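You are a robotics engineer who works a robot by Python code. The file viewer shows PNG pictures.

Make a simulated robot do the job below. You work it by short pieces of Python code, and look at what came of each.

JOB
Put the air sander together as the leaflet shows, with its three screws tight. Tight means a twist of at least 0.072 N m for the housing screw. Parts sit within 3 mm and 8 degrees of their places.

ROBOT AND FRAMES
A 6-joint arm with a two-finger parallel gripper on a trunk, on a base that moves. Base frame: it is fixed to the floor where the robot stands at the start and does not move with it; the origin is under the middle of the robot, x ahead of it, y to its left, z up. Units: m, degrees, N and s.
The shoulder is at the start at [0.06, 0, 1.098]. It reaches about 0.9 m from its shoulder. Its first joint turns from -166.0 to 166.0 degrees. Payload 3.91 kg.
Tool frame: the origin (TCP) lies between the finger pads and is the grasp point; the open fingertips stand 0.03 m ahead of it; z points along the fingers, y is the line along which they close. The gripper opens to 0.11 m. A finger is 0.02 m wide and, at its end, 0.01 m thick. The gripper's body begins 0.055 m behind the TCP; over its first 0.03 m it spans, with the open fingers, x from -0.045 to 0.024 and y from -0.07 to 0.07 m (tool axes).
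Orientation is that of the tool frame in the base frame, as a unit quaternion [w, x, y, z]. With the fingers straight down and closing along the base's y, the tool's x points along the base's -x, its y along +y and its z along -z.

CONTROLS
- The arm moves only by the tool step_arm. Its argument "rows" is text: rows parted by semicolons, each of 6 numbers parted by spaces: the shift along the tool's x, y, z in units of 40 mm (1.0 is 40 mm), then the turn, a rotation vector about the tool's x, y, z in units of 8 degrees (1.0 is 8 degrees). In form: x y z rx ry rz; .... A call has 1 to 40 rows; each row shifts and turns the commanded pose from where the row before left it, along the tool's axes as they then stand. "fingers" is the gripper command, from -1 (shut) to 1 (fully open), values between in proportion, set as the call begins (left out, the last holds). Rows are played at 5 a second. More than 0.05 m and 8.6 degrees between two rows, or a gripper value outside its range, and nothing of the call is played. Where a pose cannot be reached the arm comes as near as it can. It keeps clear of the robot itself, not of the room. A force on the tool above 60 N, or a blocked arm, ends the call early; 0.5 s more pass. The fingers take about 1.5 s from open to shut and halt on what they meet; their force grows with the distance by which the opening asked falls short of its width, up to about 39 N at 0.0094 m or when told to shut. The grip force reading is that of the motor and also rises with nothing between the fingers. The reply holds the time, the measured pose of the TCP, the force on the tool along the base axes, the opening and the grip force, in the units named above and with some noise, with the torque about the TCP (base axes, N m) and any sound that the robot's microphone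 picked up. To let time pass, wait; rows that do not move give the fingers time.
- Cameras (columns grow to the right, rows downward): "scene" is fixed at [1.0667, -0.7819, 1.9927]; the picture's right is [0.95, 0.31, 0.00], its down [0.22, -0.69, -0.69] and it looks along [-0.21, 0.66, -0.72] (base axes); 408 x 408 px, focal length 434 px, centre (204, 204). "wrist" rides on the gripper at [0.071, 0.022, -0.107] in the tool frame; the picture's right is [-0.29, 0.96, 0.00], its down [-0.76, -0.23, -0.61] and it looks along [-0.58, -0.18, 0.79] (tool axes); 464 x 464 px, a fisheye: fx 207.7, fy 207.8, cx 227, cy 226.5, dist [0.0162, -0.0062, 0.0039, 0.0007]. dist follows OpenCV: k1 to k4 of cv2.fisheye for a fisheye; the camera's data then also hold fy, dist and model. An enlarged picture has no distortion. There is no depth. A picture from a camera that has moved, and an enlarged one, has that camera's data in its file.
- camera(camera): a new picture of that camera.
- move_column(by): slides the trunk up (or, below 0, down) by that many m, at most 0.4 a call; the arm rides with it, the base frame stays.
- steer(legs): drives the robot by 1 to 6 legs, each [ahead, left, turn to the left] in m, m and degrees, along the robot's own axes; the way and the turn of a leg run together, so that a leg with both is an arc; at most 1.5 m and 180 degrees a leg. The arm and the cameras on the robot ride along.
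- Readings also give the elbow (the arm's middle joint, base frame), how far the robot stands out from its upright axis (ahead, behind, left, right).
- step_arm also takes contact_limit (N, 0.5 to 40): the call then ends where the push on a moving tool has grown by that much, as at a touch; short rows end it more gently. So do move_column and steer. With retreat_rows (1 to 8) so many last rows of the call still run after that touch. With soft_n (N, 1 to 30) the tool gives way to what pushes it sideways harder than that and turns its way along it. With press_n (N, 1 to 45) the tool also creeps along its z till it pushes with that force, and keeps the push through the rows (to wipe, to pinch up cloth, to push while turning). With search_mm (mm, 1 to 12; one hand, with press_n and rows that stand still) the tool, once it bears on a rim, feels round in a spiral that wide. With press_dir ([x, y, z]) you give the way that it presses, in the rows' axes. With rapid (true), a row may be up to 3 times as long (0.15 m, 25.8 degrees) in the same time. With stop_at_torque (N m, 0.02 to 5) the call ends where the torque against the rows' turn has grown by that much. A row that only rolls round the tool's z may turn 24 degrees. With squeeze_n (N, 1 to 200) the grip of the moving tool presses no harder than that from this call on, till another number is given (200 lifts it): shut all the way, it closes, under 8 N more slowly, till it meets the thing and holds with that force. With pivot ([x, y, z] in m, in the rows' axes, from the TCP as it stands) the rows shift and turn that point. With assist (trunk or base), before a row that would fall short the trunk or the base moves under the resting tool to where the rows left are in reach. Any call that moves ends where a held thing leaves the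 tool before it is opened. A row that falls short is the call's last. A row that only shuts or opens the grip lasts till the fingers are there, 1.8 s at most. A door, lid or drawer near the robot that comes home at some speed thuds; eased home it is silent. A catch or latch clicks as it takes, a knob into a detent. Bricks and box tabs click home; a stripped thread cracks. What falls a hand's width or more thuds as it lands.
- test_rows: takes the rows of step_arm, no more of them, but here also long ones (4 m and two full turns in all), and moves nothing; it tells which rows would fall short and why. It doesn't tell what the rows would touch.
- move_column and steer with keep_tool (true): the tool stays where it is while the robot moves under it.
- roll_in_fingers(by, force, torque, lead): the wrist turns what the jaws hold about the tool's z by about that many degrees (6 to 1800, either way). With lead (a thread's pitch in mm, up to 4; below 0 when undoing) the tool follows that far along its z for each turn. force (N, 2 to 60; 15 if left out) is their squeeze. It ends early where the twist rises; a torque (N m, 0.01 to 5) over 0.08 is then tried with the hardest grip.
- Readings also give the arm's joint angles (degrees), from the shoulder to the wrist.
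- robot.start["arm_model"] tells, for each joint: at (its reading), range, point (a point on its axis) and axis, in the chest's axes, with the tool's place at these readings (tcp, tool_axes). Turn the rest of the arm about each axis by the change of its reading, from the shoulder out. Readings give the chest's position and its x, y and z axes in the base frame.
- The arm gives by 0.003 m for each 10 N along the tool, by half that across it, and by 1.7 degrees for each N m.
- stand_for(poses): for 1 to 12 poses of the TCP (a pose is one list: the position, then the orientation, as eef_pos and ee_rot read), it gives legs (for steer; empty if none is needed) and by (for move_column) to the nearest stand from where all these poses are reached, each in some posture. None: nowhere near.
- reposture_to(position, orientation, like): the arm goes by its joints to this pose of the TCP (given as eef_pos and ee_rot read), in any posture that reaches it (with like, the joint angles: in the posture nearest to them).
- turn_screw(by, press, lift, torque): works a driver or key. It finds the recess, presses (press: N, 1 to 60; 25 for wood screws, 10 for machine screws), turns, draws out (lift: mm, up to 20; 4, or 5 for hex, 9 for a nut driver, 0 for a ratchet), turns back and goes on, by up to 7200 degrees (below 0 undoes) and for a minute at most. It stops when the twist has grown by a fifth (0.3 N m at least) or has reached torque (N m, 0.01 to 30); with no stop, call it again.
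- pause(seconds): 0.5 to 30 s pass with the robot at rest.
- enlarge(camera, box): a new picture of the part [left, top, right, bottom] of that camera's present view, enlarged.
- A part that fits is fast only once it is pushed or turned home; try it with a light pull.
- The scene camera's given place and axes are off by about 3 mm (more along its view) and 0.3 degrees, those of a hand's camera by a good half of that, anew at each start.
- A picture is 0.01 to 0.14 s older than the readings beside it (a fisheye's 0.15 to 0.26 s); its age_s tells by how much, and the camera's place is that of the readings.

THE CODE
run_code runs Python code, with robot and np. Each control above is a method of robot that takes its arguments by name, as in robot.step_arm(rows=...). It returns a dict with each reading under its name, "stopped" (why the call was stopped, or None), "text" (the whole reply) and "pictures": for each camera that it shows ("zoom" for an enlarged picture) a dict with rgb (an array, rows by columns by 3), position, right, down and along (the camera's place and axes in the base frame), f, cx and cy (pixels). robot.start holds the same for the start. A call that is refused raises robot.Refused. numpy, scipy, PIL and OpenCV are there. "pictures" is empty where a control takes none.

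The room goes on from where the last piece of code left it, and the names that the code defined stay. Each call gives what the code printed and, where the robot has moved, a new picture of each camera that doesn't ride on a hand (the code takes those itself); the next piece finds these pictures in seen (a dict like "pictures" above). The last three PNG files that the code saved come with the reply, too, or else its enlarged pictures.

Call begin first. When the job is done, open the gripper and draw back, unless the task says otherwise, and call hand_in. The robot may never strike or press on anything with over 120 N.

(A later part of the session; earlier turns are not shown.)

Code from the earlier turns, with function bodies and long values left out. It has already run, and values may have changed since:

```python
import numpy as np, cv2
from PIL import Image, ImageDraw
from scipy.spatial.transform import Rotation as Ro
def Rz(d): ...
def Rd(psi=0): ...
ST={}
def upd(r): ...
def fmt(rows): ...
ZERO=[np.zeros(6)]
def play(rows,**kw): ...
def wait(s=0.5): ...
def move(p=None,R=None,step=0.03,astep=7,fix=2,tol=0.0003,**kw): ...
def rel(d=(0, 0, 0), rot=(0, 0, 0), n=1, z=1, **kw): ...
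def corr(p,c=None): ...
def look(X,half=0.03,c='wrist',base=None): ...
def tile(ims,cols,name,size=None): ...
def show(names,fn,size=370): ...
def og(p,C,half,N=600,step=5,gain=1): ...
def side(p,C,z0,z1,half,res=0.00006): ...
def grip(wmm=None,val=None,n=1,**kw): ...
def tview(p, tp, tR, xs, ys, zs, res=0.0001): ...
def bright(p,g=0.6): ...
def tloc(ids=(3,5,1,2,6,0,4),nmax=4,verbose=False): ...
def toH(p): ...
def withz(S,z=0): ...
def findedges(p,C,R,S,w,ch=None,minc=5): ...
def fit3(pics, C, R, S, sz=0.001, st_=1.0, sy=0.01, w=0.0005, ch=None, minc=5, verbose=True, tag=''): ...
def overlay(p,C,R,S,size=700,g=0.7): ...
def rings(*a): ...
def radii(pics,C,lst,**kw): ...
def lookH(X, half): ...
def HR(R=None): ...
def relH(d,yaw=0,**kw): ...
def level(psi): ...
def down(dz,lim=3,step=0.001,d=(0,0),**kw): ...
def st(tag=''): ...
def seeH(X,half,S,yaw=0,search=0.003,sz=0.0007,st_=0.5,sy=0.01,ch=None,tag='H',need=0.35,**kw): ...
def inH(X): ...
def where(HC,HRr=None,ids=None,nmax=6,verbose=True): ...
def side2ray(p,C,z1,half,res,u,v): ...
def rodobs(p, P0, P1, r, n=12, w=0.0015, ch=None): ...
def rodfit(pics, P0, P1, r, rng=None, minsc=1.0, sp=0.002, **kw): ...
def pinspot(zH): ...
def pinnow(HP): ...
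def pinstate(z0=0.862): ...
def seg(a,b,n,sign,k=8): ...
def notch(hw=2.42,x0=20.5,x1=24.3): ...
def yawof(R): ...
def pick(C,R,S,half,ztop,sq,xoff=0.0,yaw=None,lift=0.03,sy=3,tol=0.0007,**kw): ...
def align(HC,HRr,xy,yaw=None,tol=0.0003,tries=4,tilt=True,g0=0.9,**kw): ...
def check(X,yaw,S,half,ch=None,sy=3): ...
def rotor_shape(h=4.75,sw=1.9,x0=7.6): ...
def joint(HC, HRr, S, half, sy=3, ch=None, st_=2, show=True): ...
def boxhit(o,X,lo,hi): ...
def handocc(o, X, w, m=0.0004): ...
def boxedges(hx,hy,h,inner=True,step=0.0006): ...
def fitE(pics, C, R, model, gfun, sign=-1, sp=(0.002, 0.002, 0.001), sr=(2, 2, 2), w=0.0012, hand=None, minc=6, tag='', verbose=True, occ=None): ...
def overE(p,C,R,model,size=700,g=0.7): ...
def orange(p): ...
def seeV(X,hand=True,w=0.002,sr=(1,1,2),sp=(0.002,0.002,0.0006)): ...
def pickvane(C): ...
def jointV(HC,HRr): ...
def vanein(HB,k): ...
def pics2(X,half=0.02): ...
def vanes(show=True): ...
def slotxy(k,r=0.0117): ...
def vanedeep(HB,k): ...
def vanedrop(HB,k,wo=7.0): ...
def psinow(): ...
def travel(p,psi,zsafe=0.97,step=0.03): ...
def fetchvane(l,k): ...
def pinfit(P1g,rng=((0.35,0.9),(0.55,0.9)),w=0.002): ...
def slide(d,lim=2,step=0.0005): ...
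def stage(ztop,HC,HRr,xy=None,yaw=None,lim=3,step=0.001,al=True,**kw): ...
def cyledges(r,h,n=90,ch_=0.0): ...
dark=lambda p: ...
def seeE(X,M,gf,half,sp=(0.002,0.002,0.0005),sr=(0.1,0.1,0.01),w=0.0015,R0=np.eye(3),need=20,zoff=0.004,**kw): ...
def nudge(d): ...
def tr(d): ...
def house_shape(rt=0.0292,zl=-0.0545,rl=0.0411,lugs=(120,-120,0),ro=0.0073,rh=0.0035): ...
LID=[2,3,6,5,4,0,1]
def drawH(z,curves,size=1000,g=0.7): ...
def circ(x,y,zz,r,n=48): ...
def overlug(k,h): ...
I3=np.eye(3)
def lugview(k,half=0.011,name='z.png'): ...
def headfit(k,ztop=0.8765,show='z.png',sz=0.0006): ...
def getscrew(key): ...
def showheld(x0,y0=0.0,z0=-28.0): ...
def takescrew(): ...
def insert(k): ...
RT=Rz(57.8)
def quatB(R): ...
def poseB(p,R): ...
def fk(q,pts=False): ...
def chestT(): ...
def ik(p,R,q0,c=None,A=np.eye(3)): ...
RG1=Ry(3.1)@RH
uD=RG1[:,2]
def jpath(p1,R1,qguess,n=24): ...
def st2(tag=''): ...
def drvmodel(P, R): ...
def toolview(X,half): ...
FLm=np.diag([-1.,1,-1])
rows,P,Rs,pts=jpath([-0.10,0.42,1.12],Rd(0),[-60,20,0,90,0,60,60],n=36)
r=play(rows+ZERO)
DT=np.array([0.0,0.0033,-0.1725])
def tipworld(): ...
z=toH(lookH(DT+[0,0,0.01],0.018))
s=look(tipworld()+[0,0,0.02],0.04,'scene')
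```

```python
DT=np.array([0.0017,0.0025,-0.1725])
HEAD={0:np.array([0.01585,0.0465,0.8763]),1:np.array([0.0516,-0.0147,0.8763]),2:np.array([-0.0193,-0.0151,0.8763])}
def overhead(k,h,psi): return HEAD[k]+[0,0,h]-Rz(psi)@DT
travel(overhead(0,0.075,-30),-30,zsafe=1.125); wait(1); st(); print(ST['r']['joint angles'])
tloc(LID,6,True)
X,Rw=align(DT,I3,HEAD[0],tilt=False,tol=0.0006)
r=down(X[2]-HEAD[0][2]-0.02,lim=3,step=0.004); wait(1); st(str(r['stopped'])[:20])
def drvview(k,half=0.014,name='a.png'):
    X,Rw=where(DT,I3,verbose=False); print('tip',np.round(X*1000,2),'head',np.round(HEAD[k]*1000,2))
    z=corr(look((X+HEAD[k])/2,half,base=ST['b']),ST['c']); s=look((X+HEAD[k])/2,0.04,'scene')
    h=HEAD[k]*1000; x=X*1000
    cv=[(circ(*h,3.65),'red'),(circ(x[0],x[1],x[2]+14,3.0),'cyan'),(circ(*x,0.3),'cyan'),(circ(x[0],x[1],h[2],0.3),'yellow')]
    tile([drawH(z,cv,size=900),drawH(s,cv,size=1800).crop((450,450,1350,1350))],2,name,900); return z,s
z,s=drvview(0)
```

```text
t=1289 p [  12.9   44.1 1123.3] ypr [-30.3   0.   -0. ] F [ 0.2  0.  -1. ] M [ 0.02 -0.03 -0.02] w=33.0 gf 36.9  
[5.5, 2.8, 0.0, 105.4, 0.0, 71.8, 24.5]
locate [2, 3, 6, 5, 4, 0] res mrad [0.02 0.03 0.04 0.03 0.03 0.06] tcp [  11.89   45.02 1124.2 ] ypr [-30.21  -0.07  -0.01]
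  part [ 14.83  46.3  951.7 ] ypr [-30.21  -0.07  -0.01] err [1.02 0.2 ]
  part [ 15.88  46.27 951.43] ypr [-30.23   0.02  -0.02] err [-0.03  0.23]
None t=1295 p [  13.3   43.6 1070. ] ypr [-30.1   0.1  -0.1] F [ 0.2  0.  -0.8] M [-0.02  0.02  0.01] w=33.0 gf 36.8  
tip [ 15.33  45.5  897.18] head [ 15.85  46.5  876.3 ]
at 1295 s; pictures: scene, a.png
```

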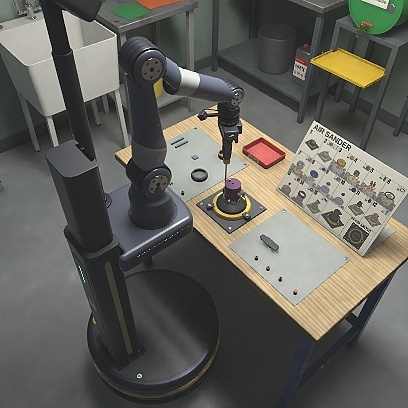

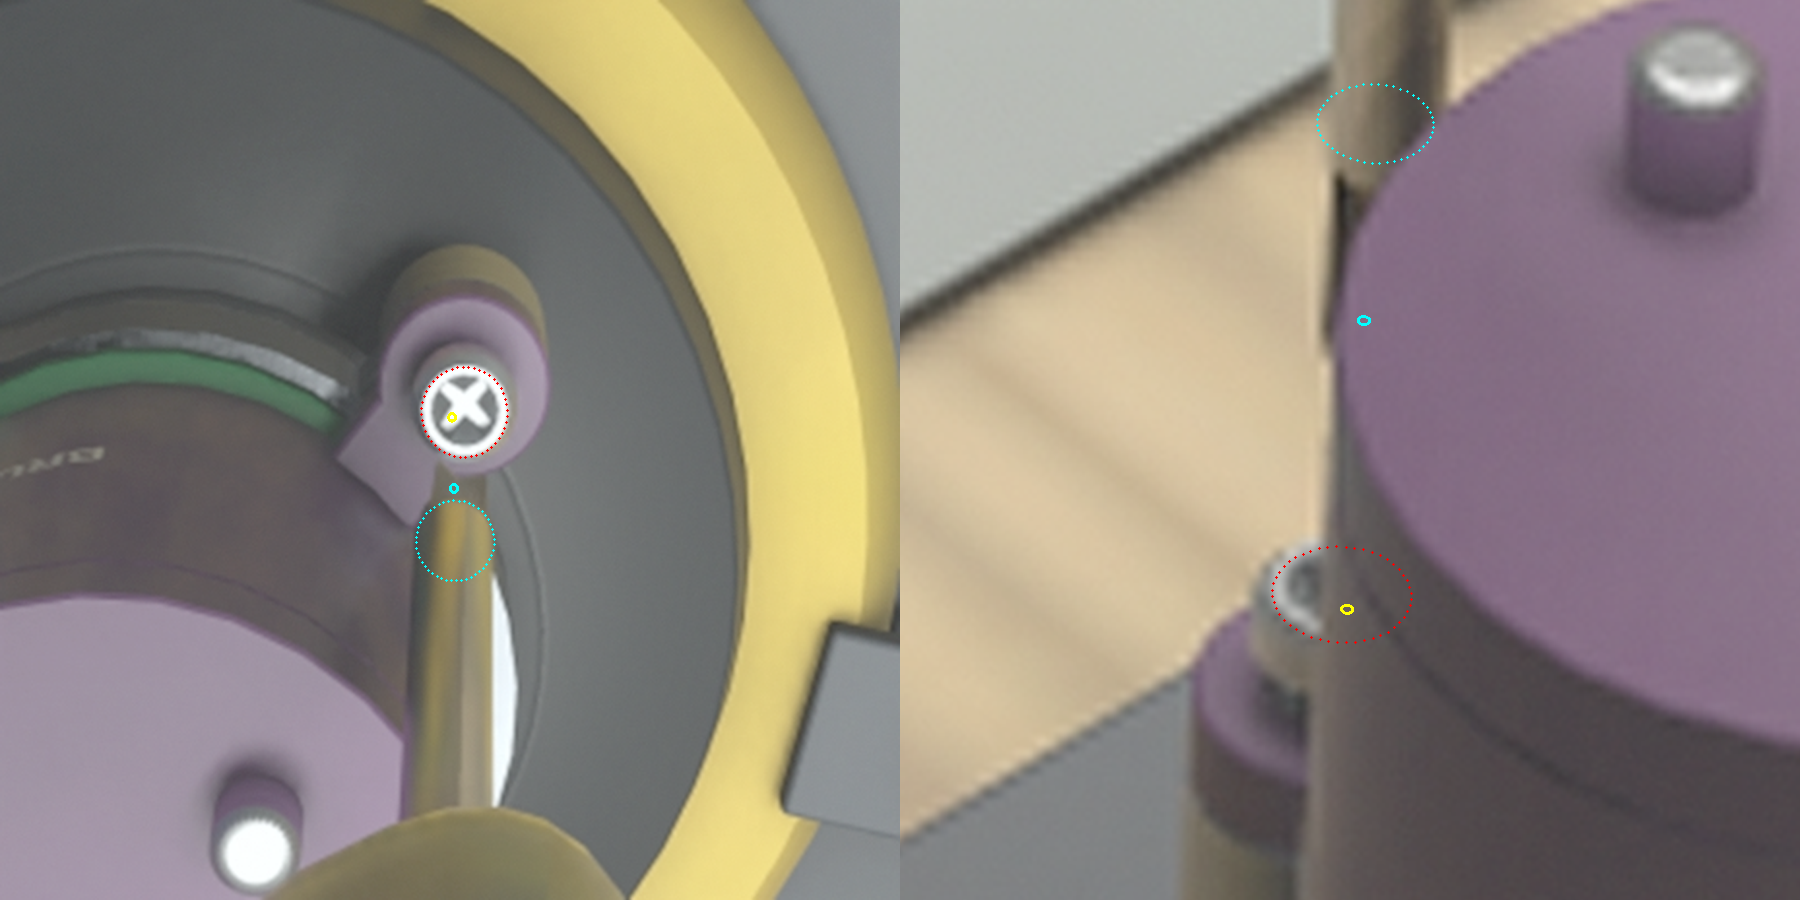

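```python
DT=np.array([0.0016,0.0023,-0.173])
X,Rw=where(DT,I3,verbose=False); e=HEAD[0][:2]-X[:2]
r=down(X[2]-HEAD[0][2]-0.006,lim=3,step=0.002,d=tuple(e*0.9)); wait(1); st(str(r['stopped'])[:20])
X,Rw=align(DT,I3,HEAD[0],tilt=False,tol=0.0006,g0=0.7)
z,s=drvview(0,name='b.png')
r=robot.turn_screw(by=360,press=10,lift=4,torque=0.1); print(r['text']); upd(r); wait(); st()
z,s=drvview(0)
```

```text
None t=1298 p [  15.1   46.4 1055.1] ypr [-30.1   0.1  -0.1] F [ 0.2 -0.  -0.8] M [0.02 0.   0.  ] w=33.0 gf 37.0  
  part [ 16.69  47.39 882.18] ypr [-30.22   0.    -0.01] err [-0.84 -0.89]
  part [ 16.05  47.07 882.18] ypr [-30.22  -0.04  -0.05] err [-0.2  -0.57]
  part [ 15.71  46.91 881.9 ] ypr [-30.21  -0.05  -0.05] err [ 0.14 -0.41]
tip [ 15.71  46.91 881.89] head [ 15.85  46.5  876.3 ]
clock: 1346.9
eef_pos: [0.7893, 0.3503, 1.0516]
ee_rot: [-0.005, -0.548, 0.836, -0.01]
wrist_force: [0.4, 0.1, -0.4]
moment: [-0.01, 0.01, 0.02]
grip_width: 0.0326
gripper_force: 36.5
joint angles: [4.6, 10.4, 0.0, 111.8, -0.9, 58.7, -13.0]
elbow: [0.6269, 0.1419, 1.4629]
trunk travel left (down, up): [-0.538, 0.052]
robot x, y, heading: [0.5741, 0.0589, 57.5]
stands out: [0.41, 0.296, 0.296, 0.296]
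chest position: [0.5742, 0.0603, 1.0974]
chest axes: [[0.5365, 0.8439, -0.0003], [-0.8439, 0.5365, -0.0004], [-0.0002, 0.0005, 1.0]]
turned: 359.0
 t=1347 p [  16.6   45.5 1051.6] ypr [ 8.7  1.  -0.8] F [ 0.2 -0.1 -0.7] M [-0.   -0.01  0.01] w=32.6 gf 37.2  
tip [ 14.56  47.19 878.3 ] head [ 15.85  46.5  876.3 ]
at 1347 s; pictures: scene, b.png, a.png
```

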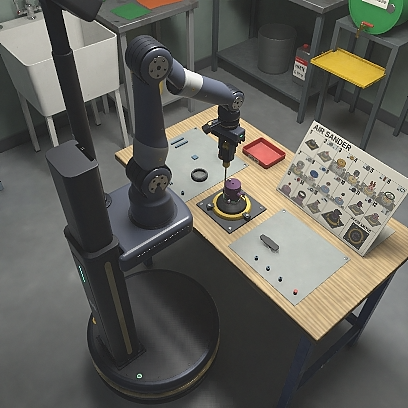

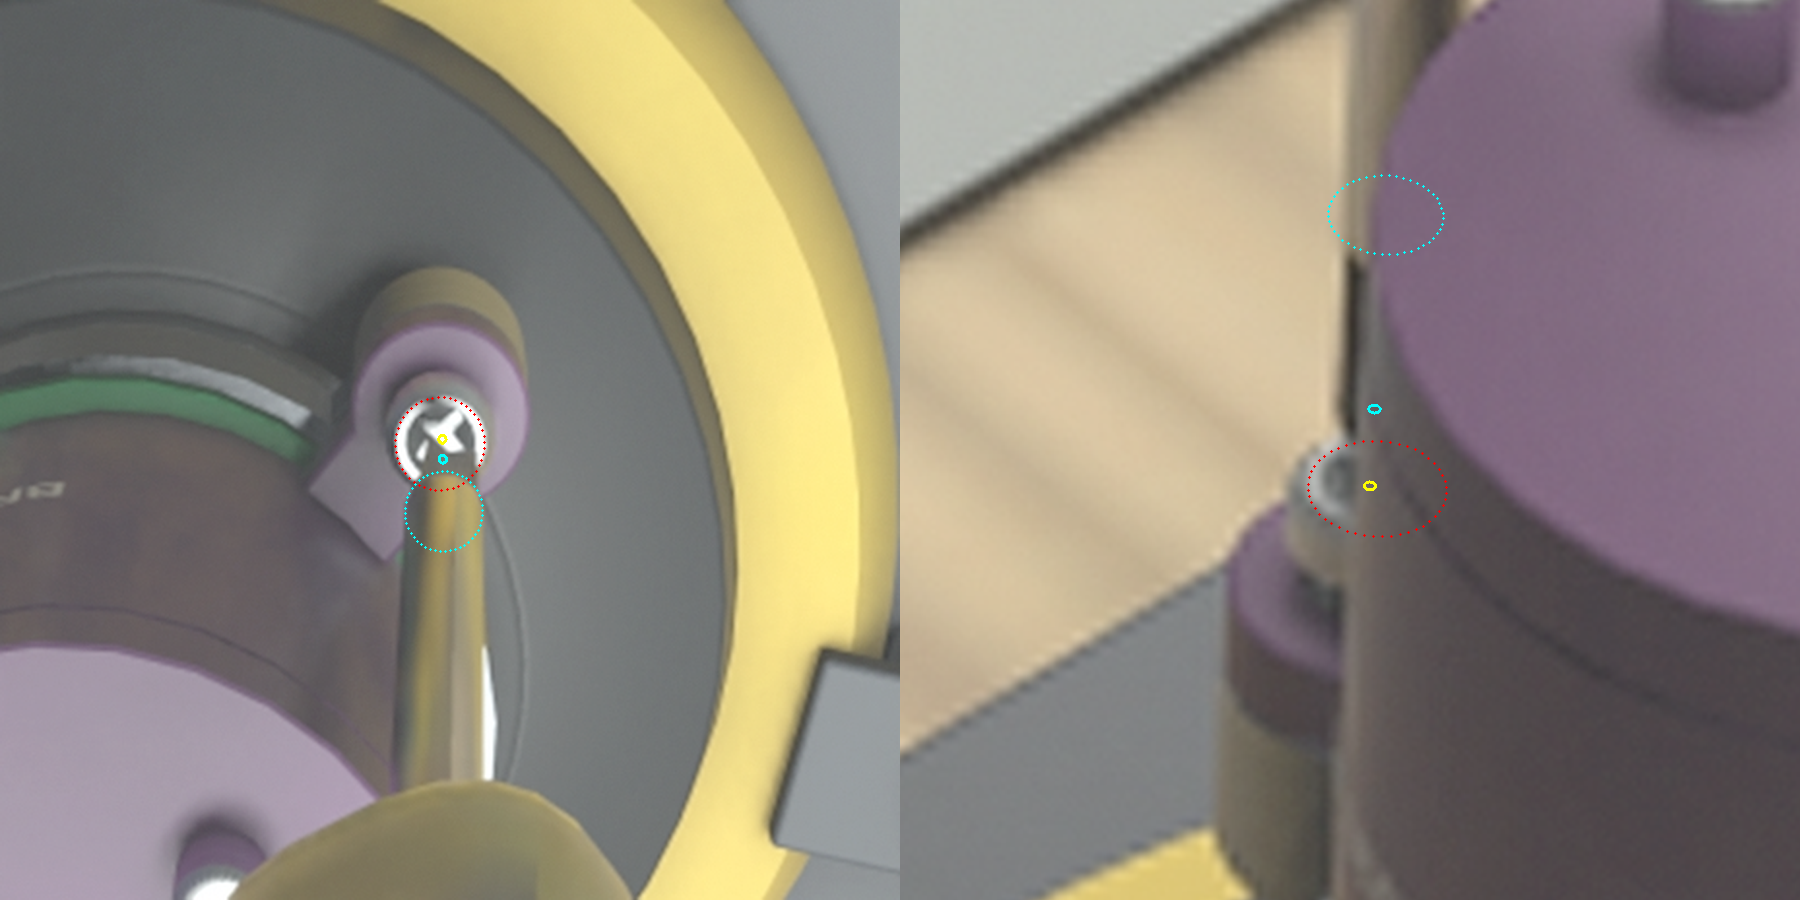

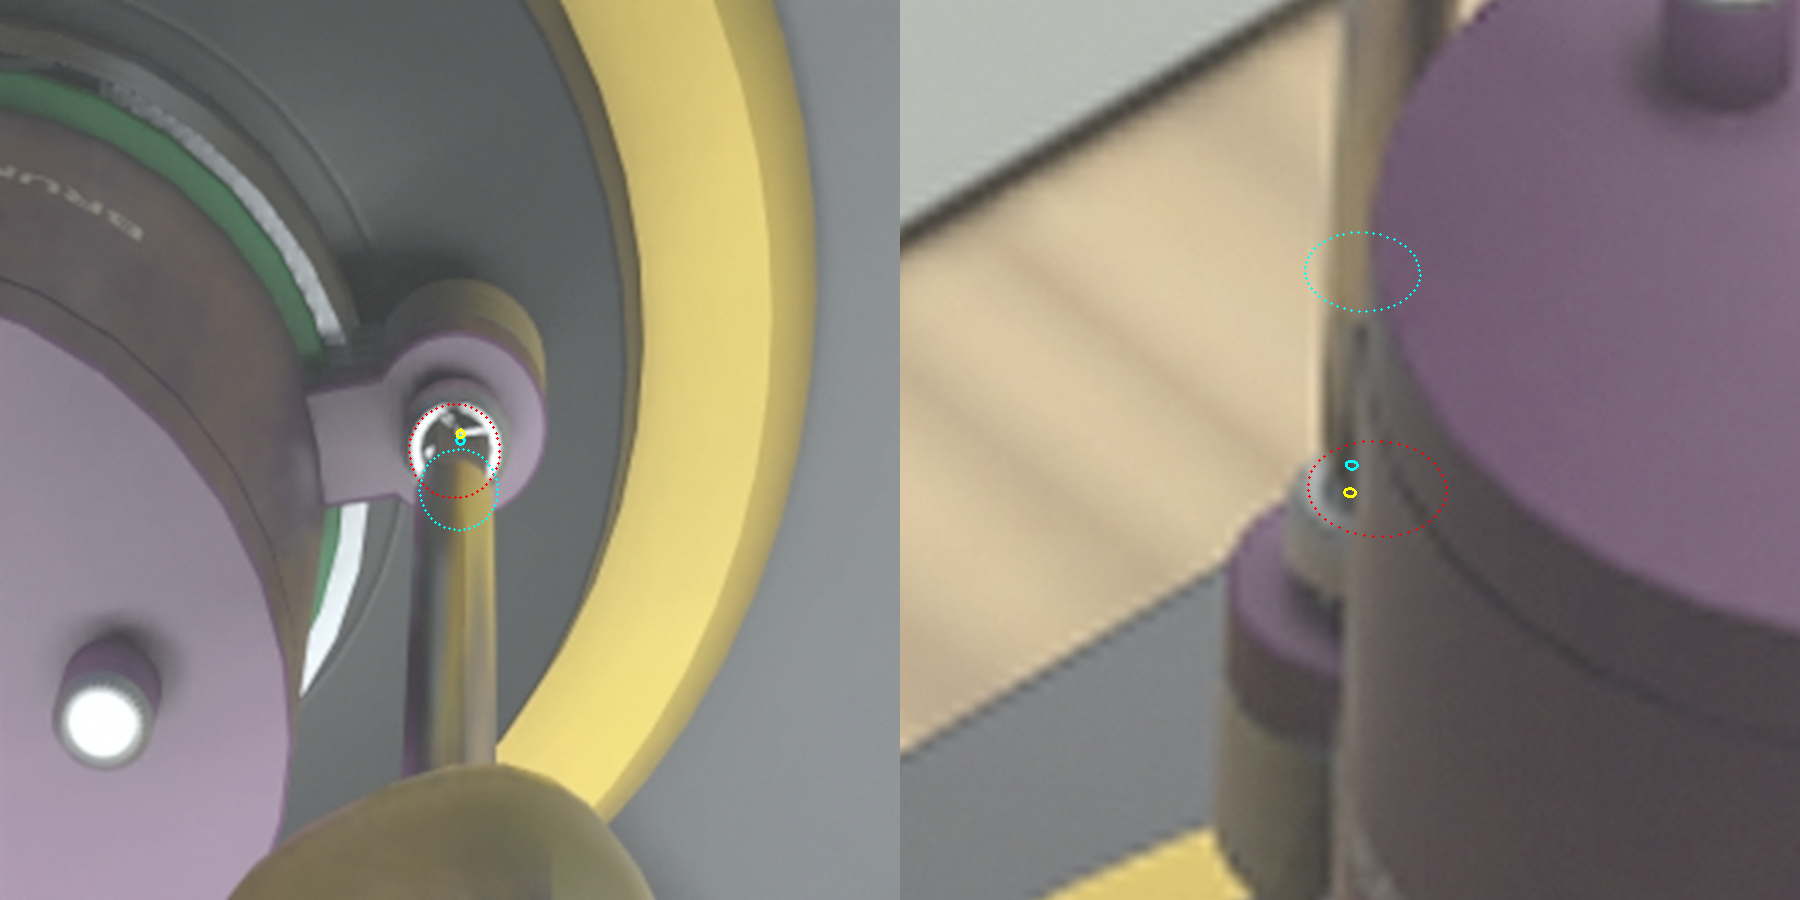

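```python
DT=np.array([0.0019,0.0021,-0.1733])
def reset(k,psi,h=0.006):
    X,Rw=where(DT,I3,verbose=False)
    if X[2]<HEAD[k][2]+h-0.001: down(X[2]-HEAD[k][2]-h,lim=6,step=0.002); wait()
    X,Rw=where(DT,I3,verbose=False)
    Rt=ST['tR']; R1=Rd(psi); pt=np.r_[HEAD[k][:2],HEAD[k][2]+h]-R1@FLm@DT
    rv=Ro.from_matrix(R1@Rt.T).as_rotvec(degrees=True)
    rel(pt-ST['tp'],rv,n=max(2,int(np.ceil(np.linalg.norm(rv)/6)))); wait(1)
    return align(DT,I3,HEAD[k],tilt=False,tol=0.0006,g0=0.7)
HEAD[0][2]=0.8755
X,Rw=reset(0,0)
z,s=drvview(0,name='b.png')
r=robot.turn_screw(by=1080,press=10,lift=4,torque=0.1); print(r['text']); upd(r); wait(); st()
z,s=drvview(0)
```

```text
part [ 15.33  46.16 881.5 ] ypr [ 0.3  -0.17 -0.07] err [0.52 0.34]
  part [ 15.24  46.23 881.6 ] ypr [ 0.3  -0.16 -0.08] err [0.61 0.27]
  part [ 16.56  46.19 881.11] ypr [ 0.3  -0.1  -0.09] err [-0.71  0.31]
  part [ 15.66  46.35 880.97] ypr [ 0.3  -0.14 -0.11] err [0.19 0.15]
tip [ 15.66  46.35 880.96] head [ 15.85  46.5  875.5 ]
clock: 1403.3
eef_pos: [0.7897, 0.3492, 1.0542]
ee_rot: [-0.01, 0.625, 0.78, 0.003]
wrist_force: [-0.2, 0.4, -0.9]
moment: [-0.02, -0.03, -0.01]
grip_width: 0.0325
gripper_force: 36.9
joint angles: [6.1, 9.5, 0.0, 112.3, 1.4, 57.9, 128.2]
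elbow: [0.6227, 0.1342, 1.4652]
trunk travel left (down, up): [-0.538, 0.052]
robot x, y, heading: [0.5741, 0.0589, 57.5]
stands out: [0.451, 0.296, 0.296, 0.296]
chest position: [0.5742, 0.0603, 1.0974]
chest axes: [[0.5364, 0.8439, -0.0003], [-0.8439, 0.5364, -0.0004], [-0.0002, 0.0005, 1.0]]
turned: 575.0
 t=1404 p [  16.    44.8 1054.4] ypr [-135.2   -0.5    1.1] F [ 0.  -0.2 -0.7] M [ 0.01 -0.03 -0.05] w=32.5 gf 36.5  
tip [ 16.65  46.43 880.74] head [ 15.85  46.5  875.5 ]
at 1404 s; pictures: scene, b.png, a.png
```

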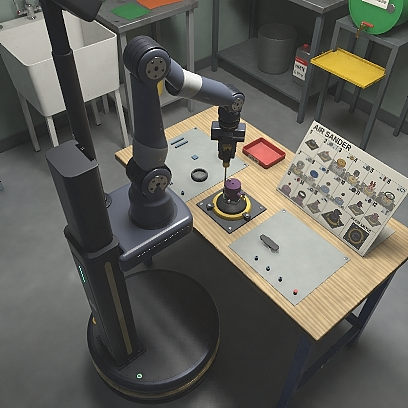

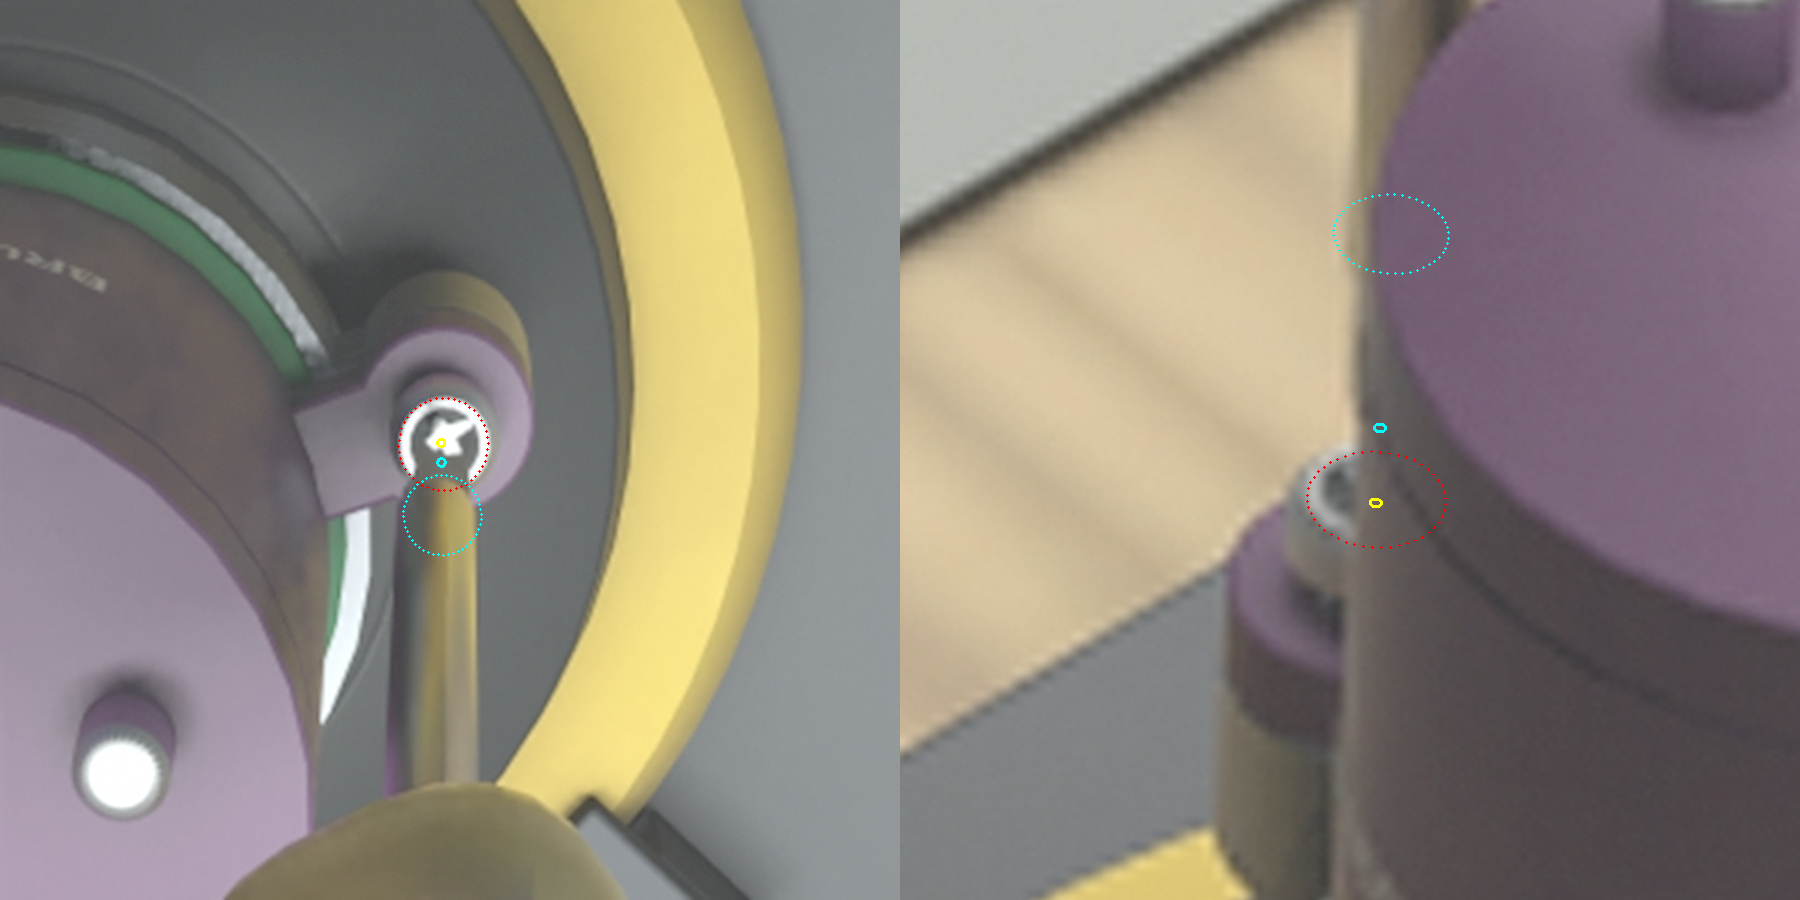

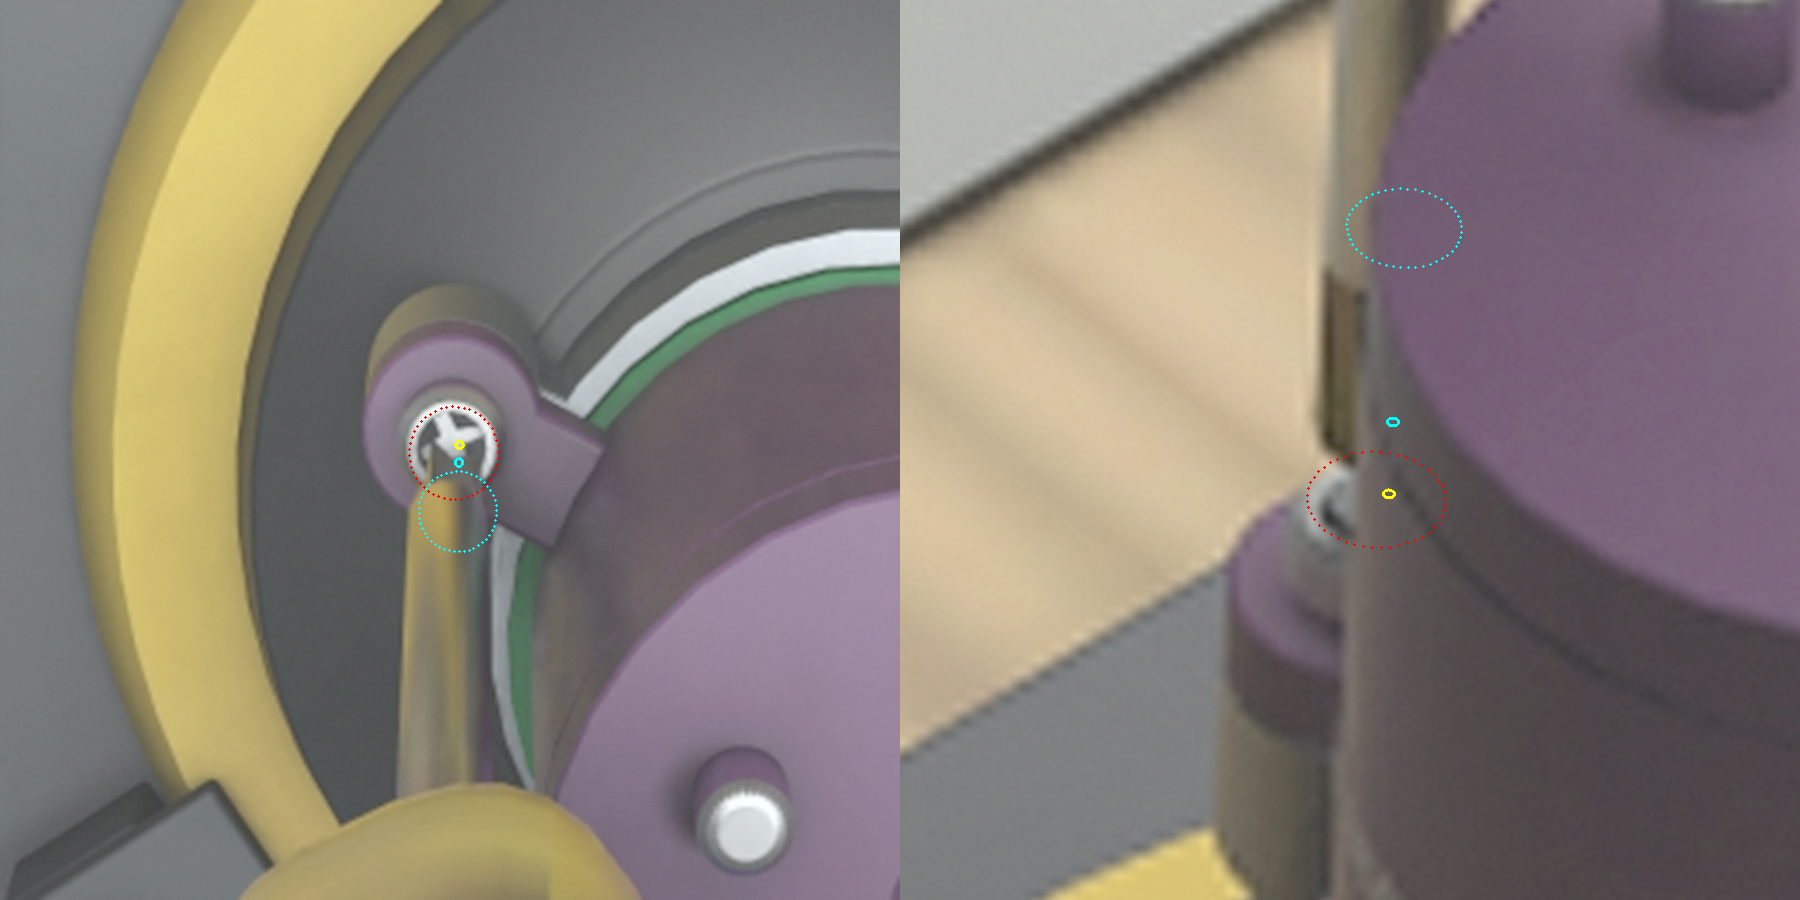

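```python
DT=np.array([0.0025,0.0012,-0.1748]); HEAD[0][2]=0.8745
X,Rw=reset(0,0)
z,s=drvview(0,name='b.png')
def turn(by=1080,tq=0.1):
    r=robot.turn_screw(by=by,press=10,lift=4,torque=tq); upd(r)
    print({k:v for k,v in r.items() if k not in('text','pictures','eef_pos','ee_rot','elbow','chest axes','chest position','stands out','robot x, y, heading','trunk travel left (down, up)')})
    known=('clock','eef_pos','ee_rot','wrist_force','moment','grip_width','gripper_force','joint angles','elbow','trunk','robot x','stands out','chest')
    print('\n'.join(l for l in r['text'].split('\n') if not l.startswith(known))); wait(); st(); return r
r=turn(720,0.1)
z,s=drvview(0)
```

```text
part [ 15.52  46.3  880.37] ypr [-0.33  0.27 -0.45] err [0.33 0.2 ]
tip [ 15.52  46.3  880.37] head [ 15.85  46.5  874.5 ]
{'stopped': 'the twist has grown', 'clock': 1447.5, 'wrist_force': [-0.5, 0.3, 0.5], 'moment': [-0.02, -0.05, 0.01], 'grip_width': 0.0325, 'gripper_force': 36.5, 'joint angles': [5.9, 11.1, 0.0, 111.9, 1.3, 58.0, 67.6], 'turned': 452.0}
turned: 452.0
stopped: the twist has grown
 t=1448 p [  17.3   46.  1047.2] ypr [-74.5   0.8   1.2] F [ 0.1 -0.1  0.4] M [0.   0.05 0.02] w=32.5 gf 36.8  
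tip [ 16.21  47.08 872.2 ] head [ 15.85  46.5  874.5 ]
at 1448 s; pictures: scene, b.png, a.png
```

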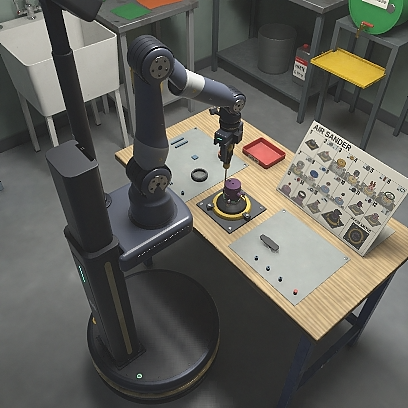

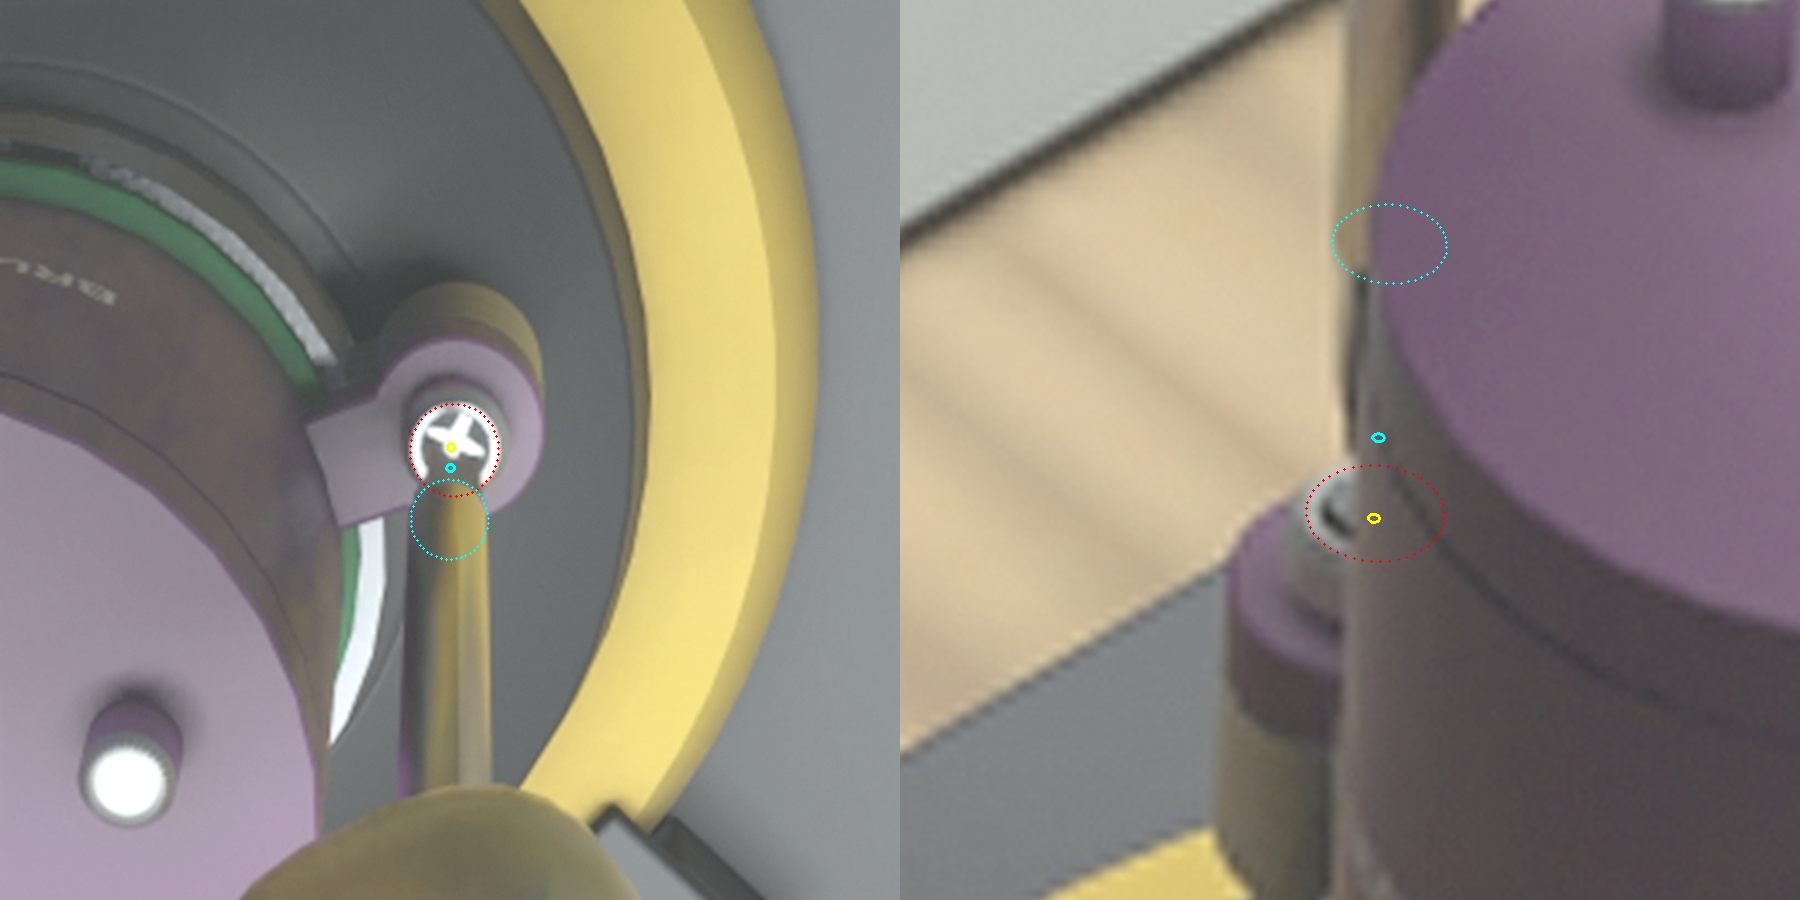

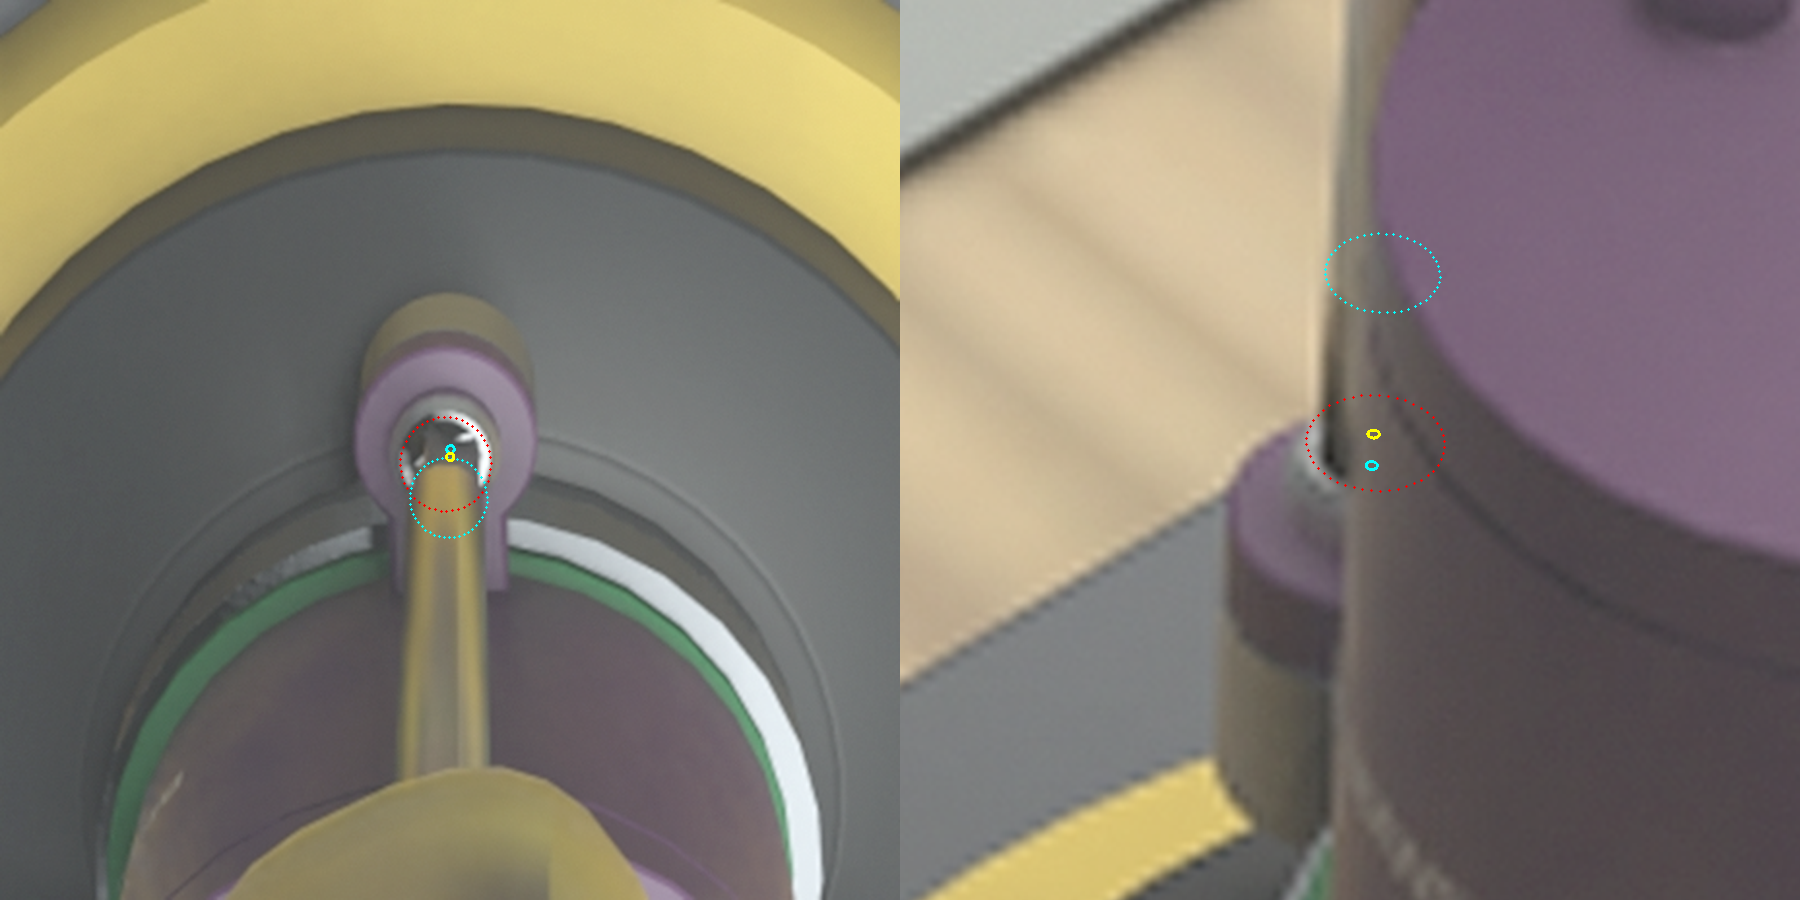

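```python
def meanFM(n=6):
    Fs=[];Ms=[]
    for i in range(n):
        r=robot.camera(camera='scene') if False else robot.pause(seconds=0.5); upd(r); Fs.append(r['mean force']); Ms.append(r['moment'])
        if 'sound' in r['text'] or 'crack' in r['text']: print(r['text'])
    return RT.T@np.mean(Fs,0),RT.T@np.mean(Ms,0)
F0,M0=meanFM(8); print('base',np.round(F0,2),np.round(M0,3))
piv=[float(x) for x in FLm@DT]
r=play(ZERO*6,press_n=10); print(r['stopped']); st()
F,M=meanFM(4); print('pressed',np.round(F,2),np.round(M,3))
```

```text
base [-0.03 -0.34  0.69] [-0.035  0.031  0.031]
None
 t=1454 p [  17.    45.6 1047.2] ypr [-74.5   0.7   1.3] F [-0.3  0.3  8. ] M [0.05 0.05 0.09] w=32.5 gf 36.1  
pressed [-0.47  0.21  8.76] [0.031 0.058 0.015]
at 1456 s; pictures: scene
```

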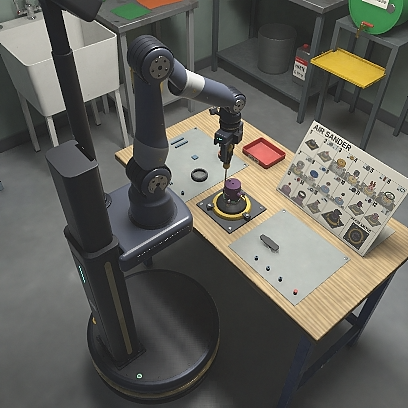

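```python
def twiststep(deg,n=5):
    arm=ST['R']@FLm@DT; d=arm-Rz(-deg)@arm
    r=rel(d,(0,0,-deg),n=1,z=2,press_n=10)
    if r['stopped'] or 'sound' in r['text']: print(r['text'])
    F,M=meanFM(n); Mt=M-np.cross(arm,F-[0,0,-0.8])
    print('psi %.1f'%psinow(),'z %.1f'%(ST['p'][2]*1000),'F',np.round(F,1),'Mz %.3f'%M[2],'at tip %.3f'%Mt[2]); return Mt[2]
for i in range(8):
    m=twiststep(2)
    if m>0.10: break
```

```text
psi -76.6 z 1047.2 F [-0.5  0.2 11.3] Mz 0.018 at tip 0.017
psi -78.3 z 1047.1 F [-0.6  0.2 11.3] Mz 0.008 at tip 0.007
psi -80.3 z 1047.1 F [-0.5 -0.1  8.4] Mz 0.038 at tip 0.037
psi -82.5 z 1047.2 F [-0.5  0.3  8.7] Mz 0.032 at tip 0.032
psi -84.4 z 1047.2 F [-0.4  0.3  8.5] Mz 0.028 at tip 0.027
psi -86.5 z 1047.2 F [-0.4  0.5  8.9] Mz 0.022 at tip 0.021
psi -88.5 z 1047.2 F [-0.3  0.3  9. ] Mz 0.006 at tip 0.005
psi -90.6 z 1047.2 F [-0.4  0.4  8.7] Mz 0.032 at tip 0.031
at 1484 s; pictures: scene
```

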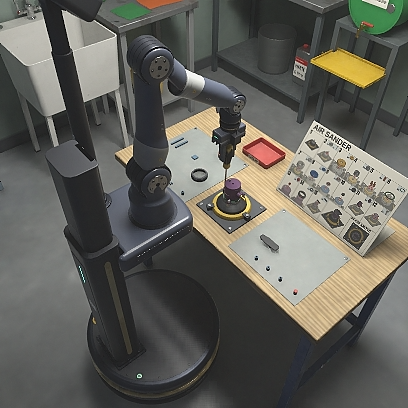

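```python
def headpic(k):
    tloc(LID,6); z=corr(look(HEAD[k],0.008,base=ST['b']),ST['c']); return og(z,HEAD[k],0.008,500,2)
ims=[headpic(0)]
for i in range(6):
    m=twiststep(4)
    if i==2: ims.append(headpic(0))
    if m>0.10: break
ims.append(headpic(0)); tile(ims,3,'a.png',600)
```

```text
psi -94.4 z 1047.2 F [-0.2  0.4  9. ] Mz 0.026 at tip 0.026
psi -98.4 z 1046.8 F [ 0.4 -0.1  8.9] Mz 0.052 at tip 0.053
psi -102.2 z 1046.9 F [-0.3 -0.3  8.8] Mz 0.038 at tip 0.038
psi -106.6 z 1046.9 F [-0.1 -0.5  8.9] Mz 0.022 at tip 0.022
psi -110.4 z 1047.0 F [ 0.1 -0.6  8.8] Mz 0.080 at tip 0.080
psi -114.4 z 1046.9 F [ 0.  -0.6  9. ] Mz 0.074 at tip 0.075
at 1505 s; pictures: scene, a.png
```

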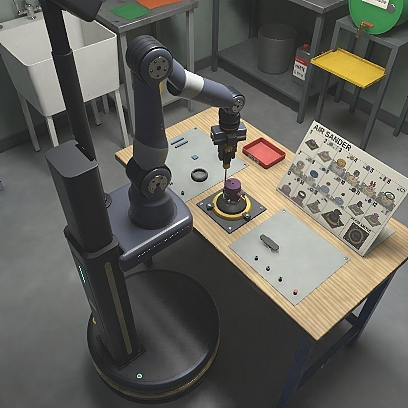

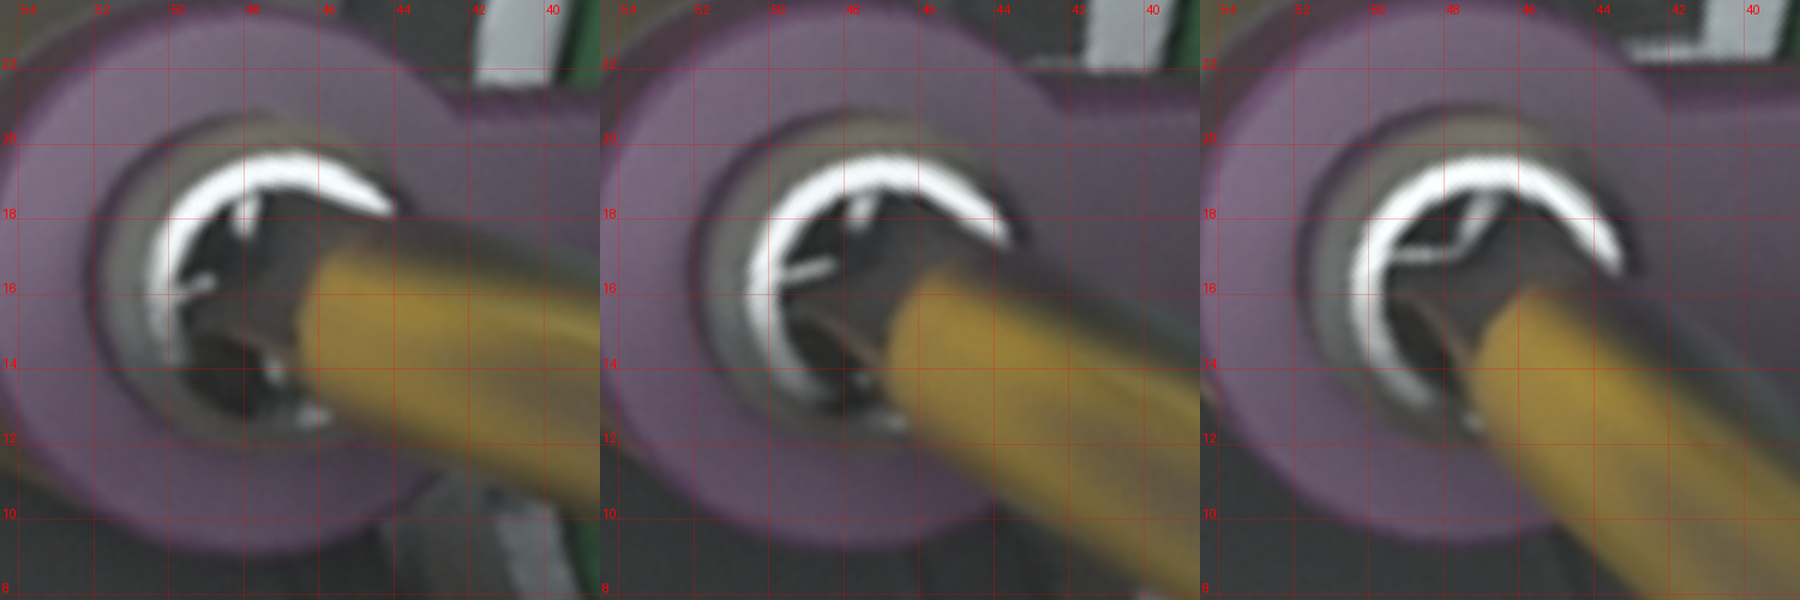

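```python
for i in range(6):
    m=twiststep(3,n=6)
    if m>0.105: break
headpic(0).save('a.png')
```

```text
psi -117.4 z 1047.7 F [ 0.1 -0.8  8.6] Mz 0.032 at tip 0.032
psi -120.5 z 1046.3 F [ 0.2 -0.9  8.8] Mz 0.070 at tip 0.071
psi -123.5 z 1047.0 F [ 0.1 -0.6  8.6] Mz 0.088 at tip 0.089
psi -126.6 z 1047.5 F [ 0.1 -0.8  8.9] Mz 0.032 at tip 0.033
psi -129.4 z 1047.5 F [ 0.2 -0.6  8.8] Mz 0.080 at tip 0.080
psi -132.6 z 1046.9 F [ 0.4 -0.3  8.4] Mz 0.057 at tip 0.057
at 1528 s; pictures: scene, a.png
```

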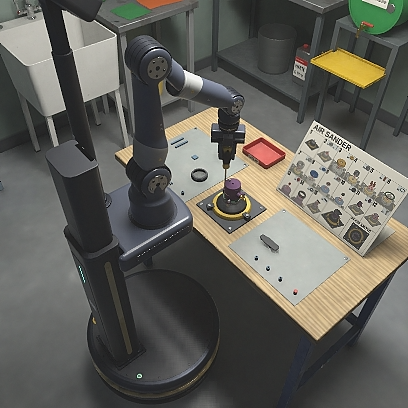

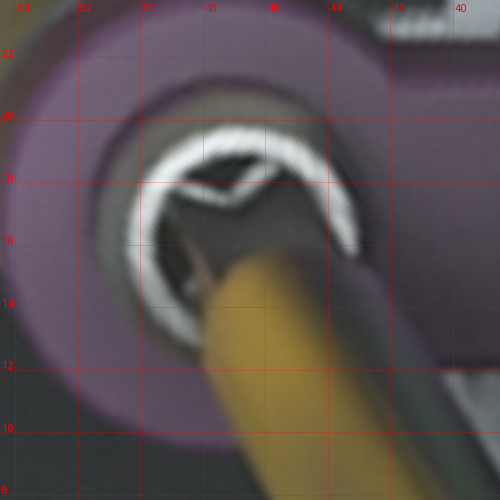

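```python
def probe(tq,deg=3.2,n=8,back=0.8):
    arm=ST['R']@FLm@DT
    if back:
        rel(arm-Rz(back)@arm,(0,0,back),n=1,z=2); 
    F,M=meanFM(4); p0=psinow()
    arm=ST['R']@FLm@DT
    r=rel(arm-Rz(-deg)@arm,(0,0,-deg),n=n,z=1,stop_at_torque=tq); s=r['stopped']; m1=(RT.T@np.array(r['moment']))[2]
    if 'sound' in r['text']: print(r['text'])
    F1,M1=meanFM(4)
    print('limit %.3f start Mz %.3f Fz %.1f'%(tq,M[2],F[2]),'turned %.1f'%(p0-psinow()),'end Mz %.3f / %.3f Fz %.1f'%(m1,M1[2],F1[2]),'|',s); return s
for tq in (0.07,0.09,0.11,0.13,0.16):
    s=probe(tq)
    if not s: break
```

```text
limit 0.070 start Mz 0.003 Fz 8.6 turned 3.2 end Mz 0.060 / 0.022 Fz 8.4 | None
at 1536 s; pictures: scene
```

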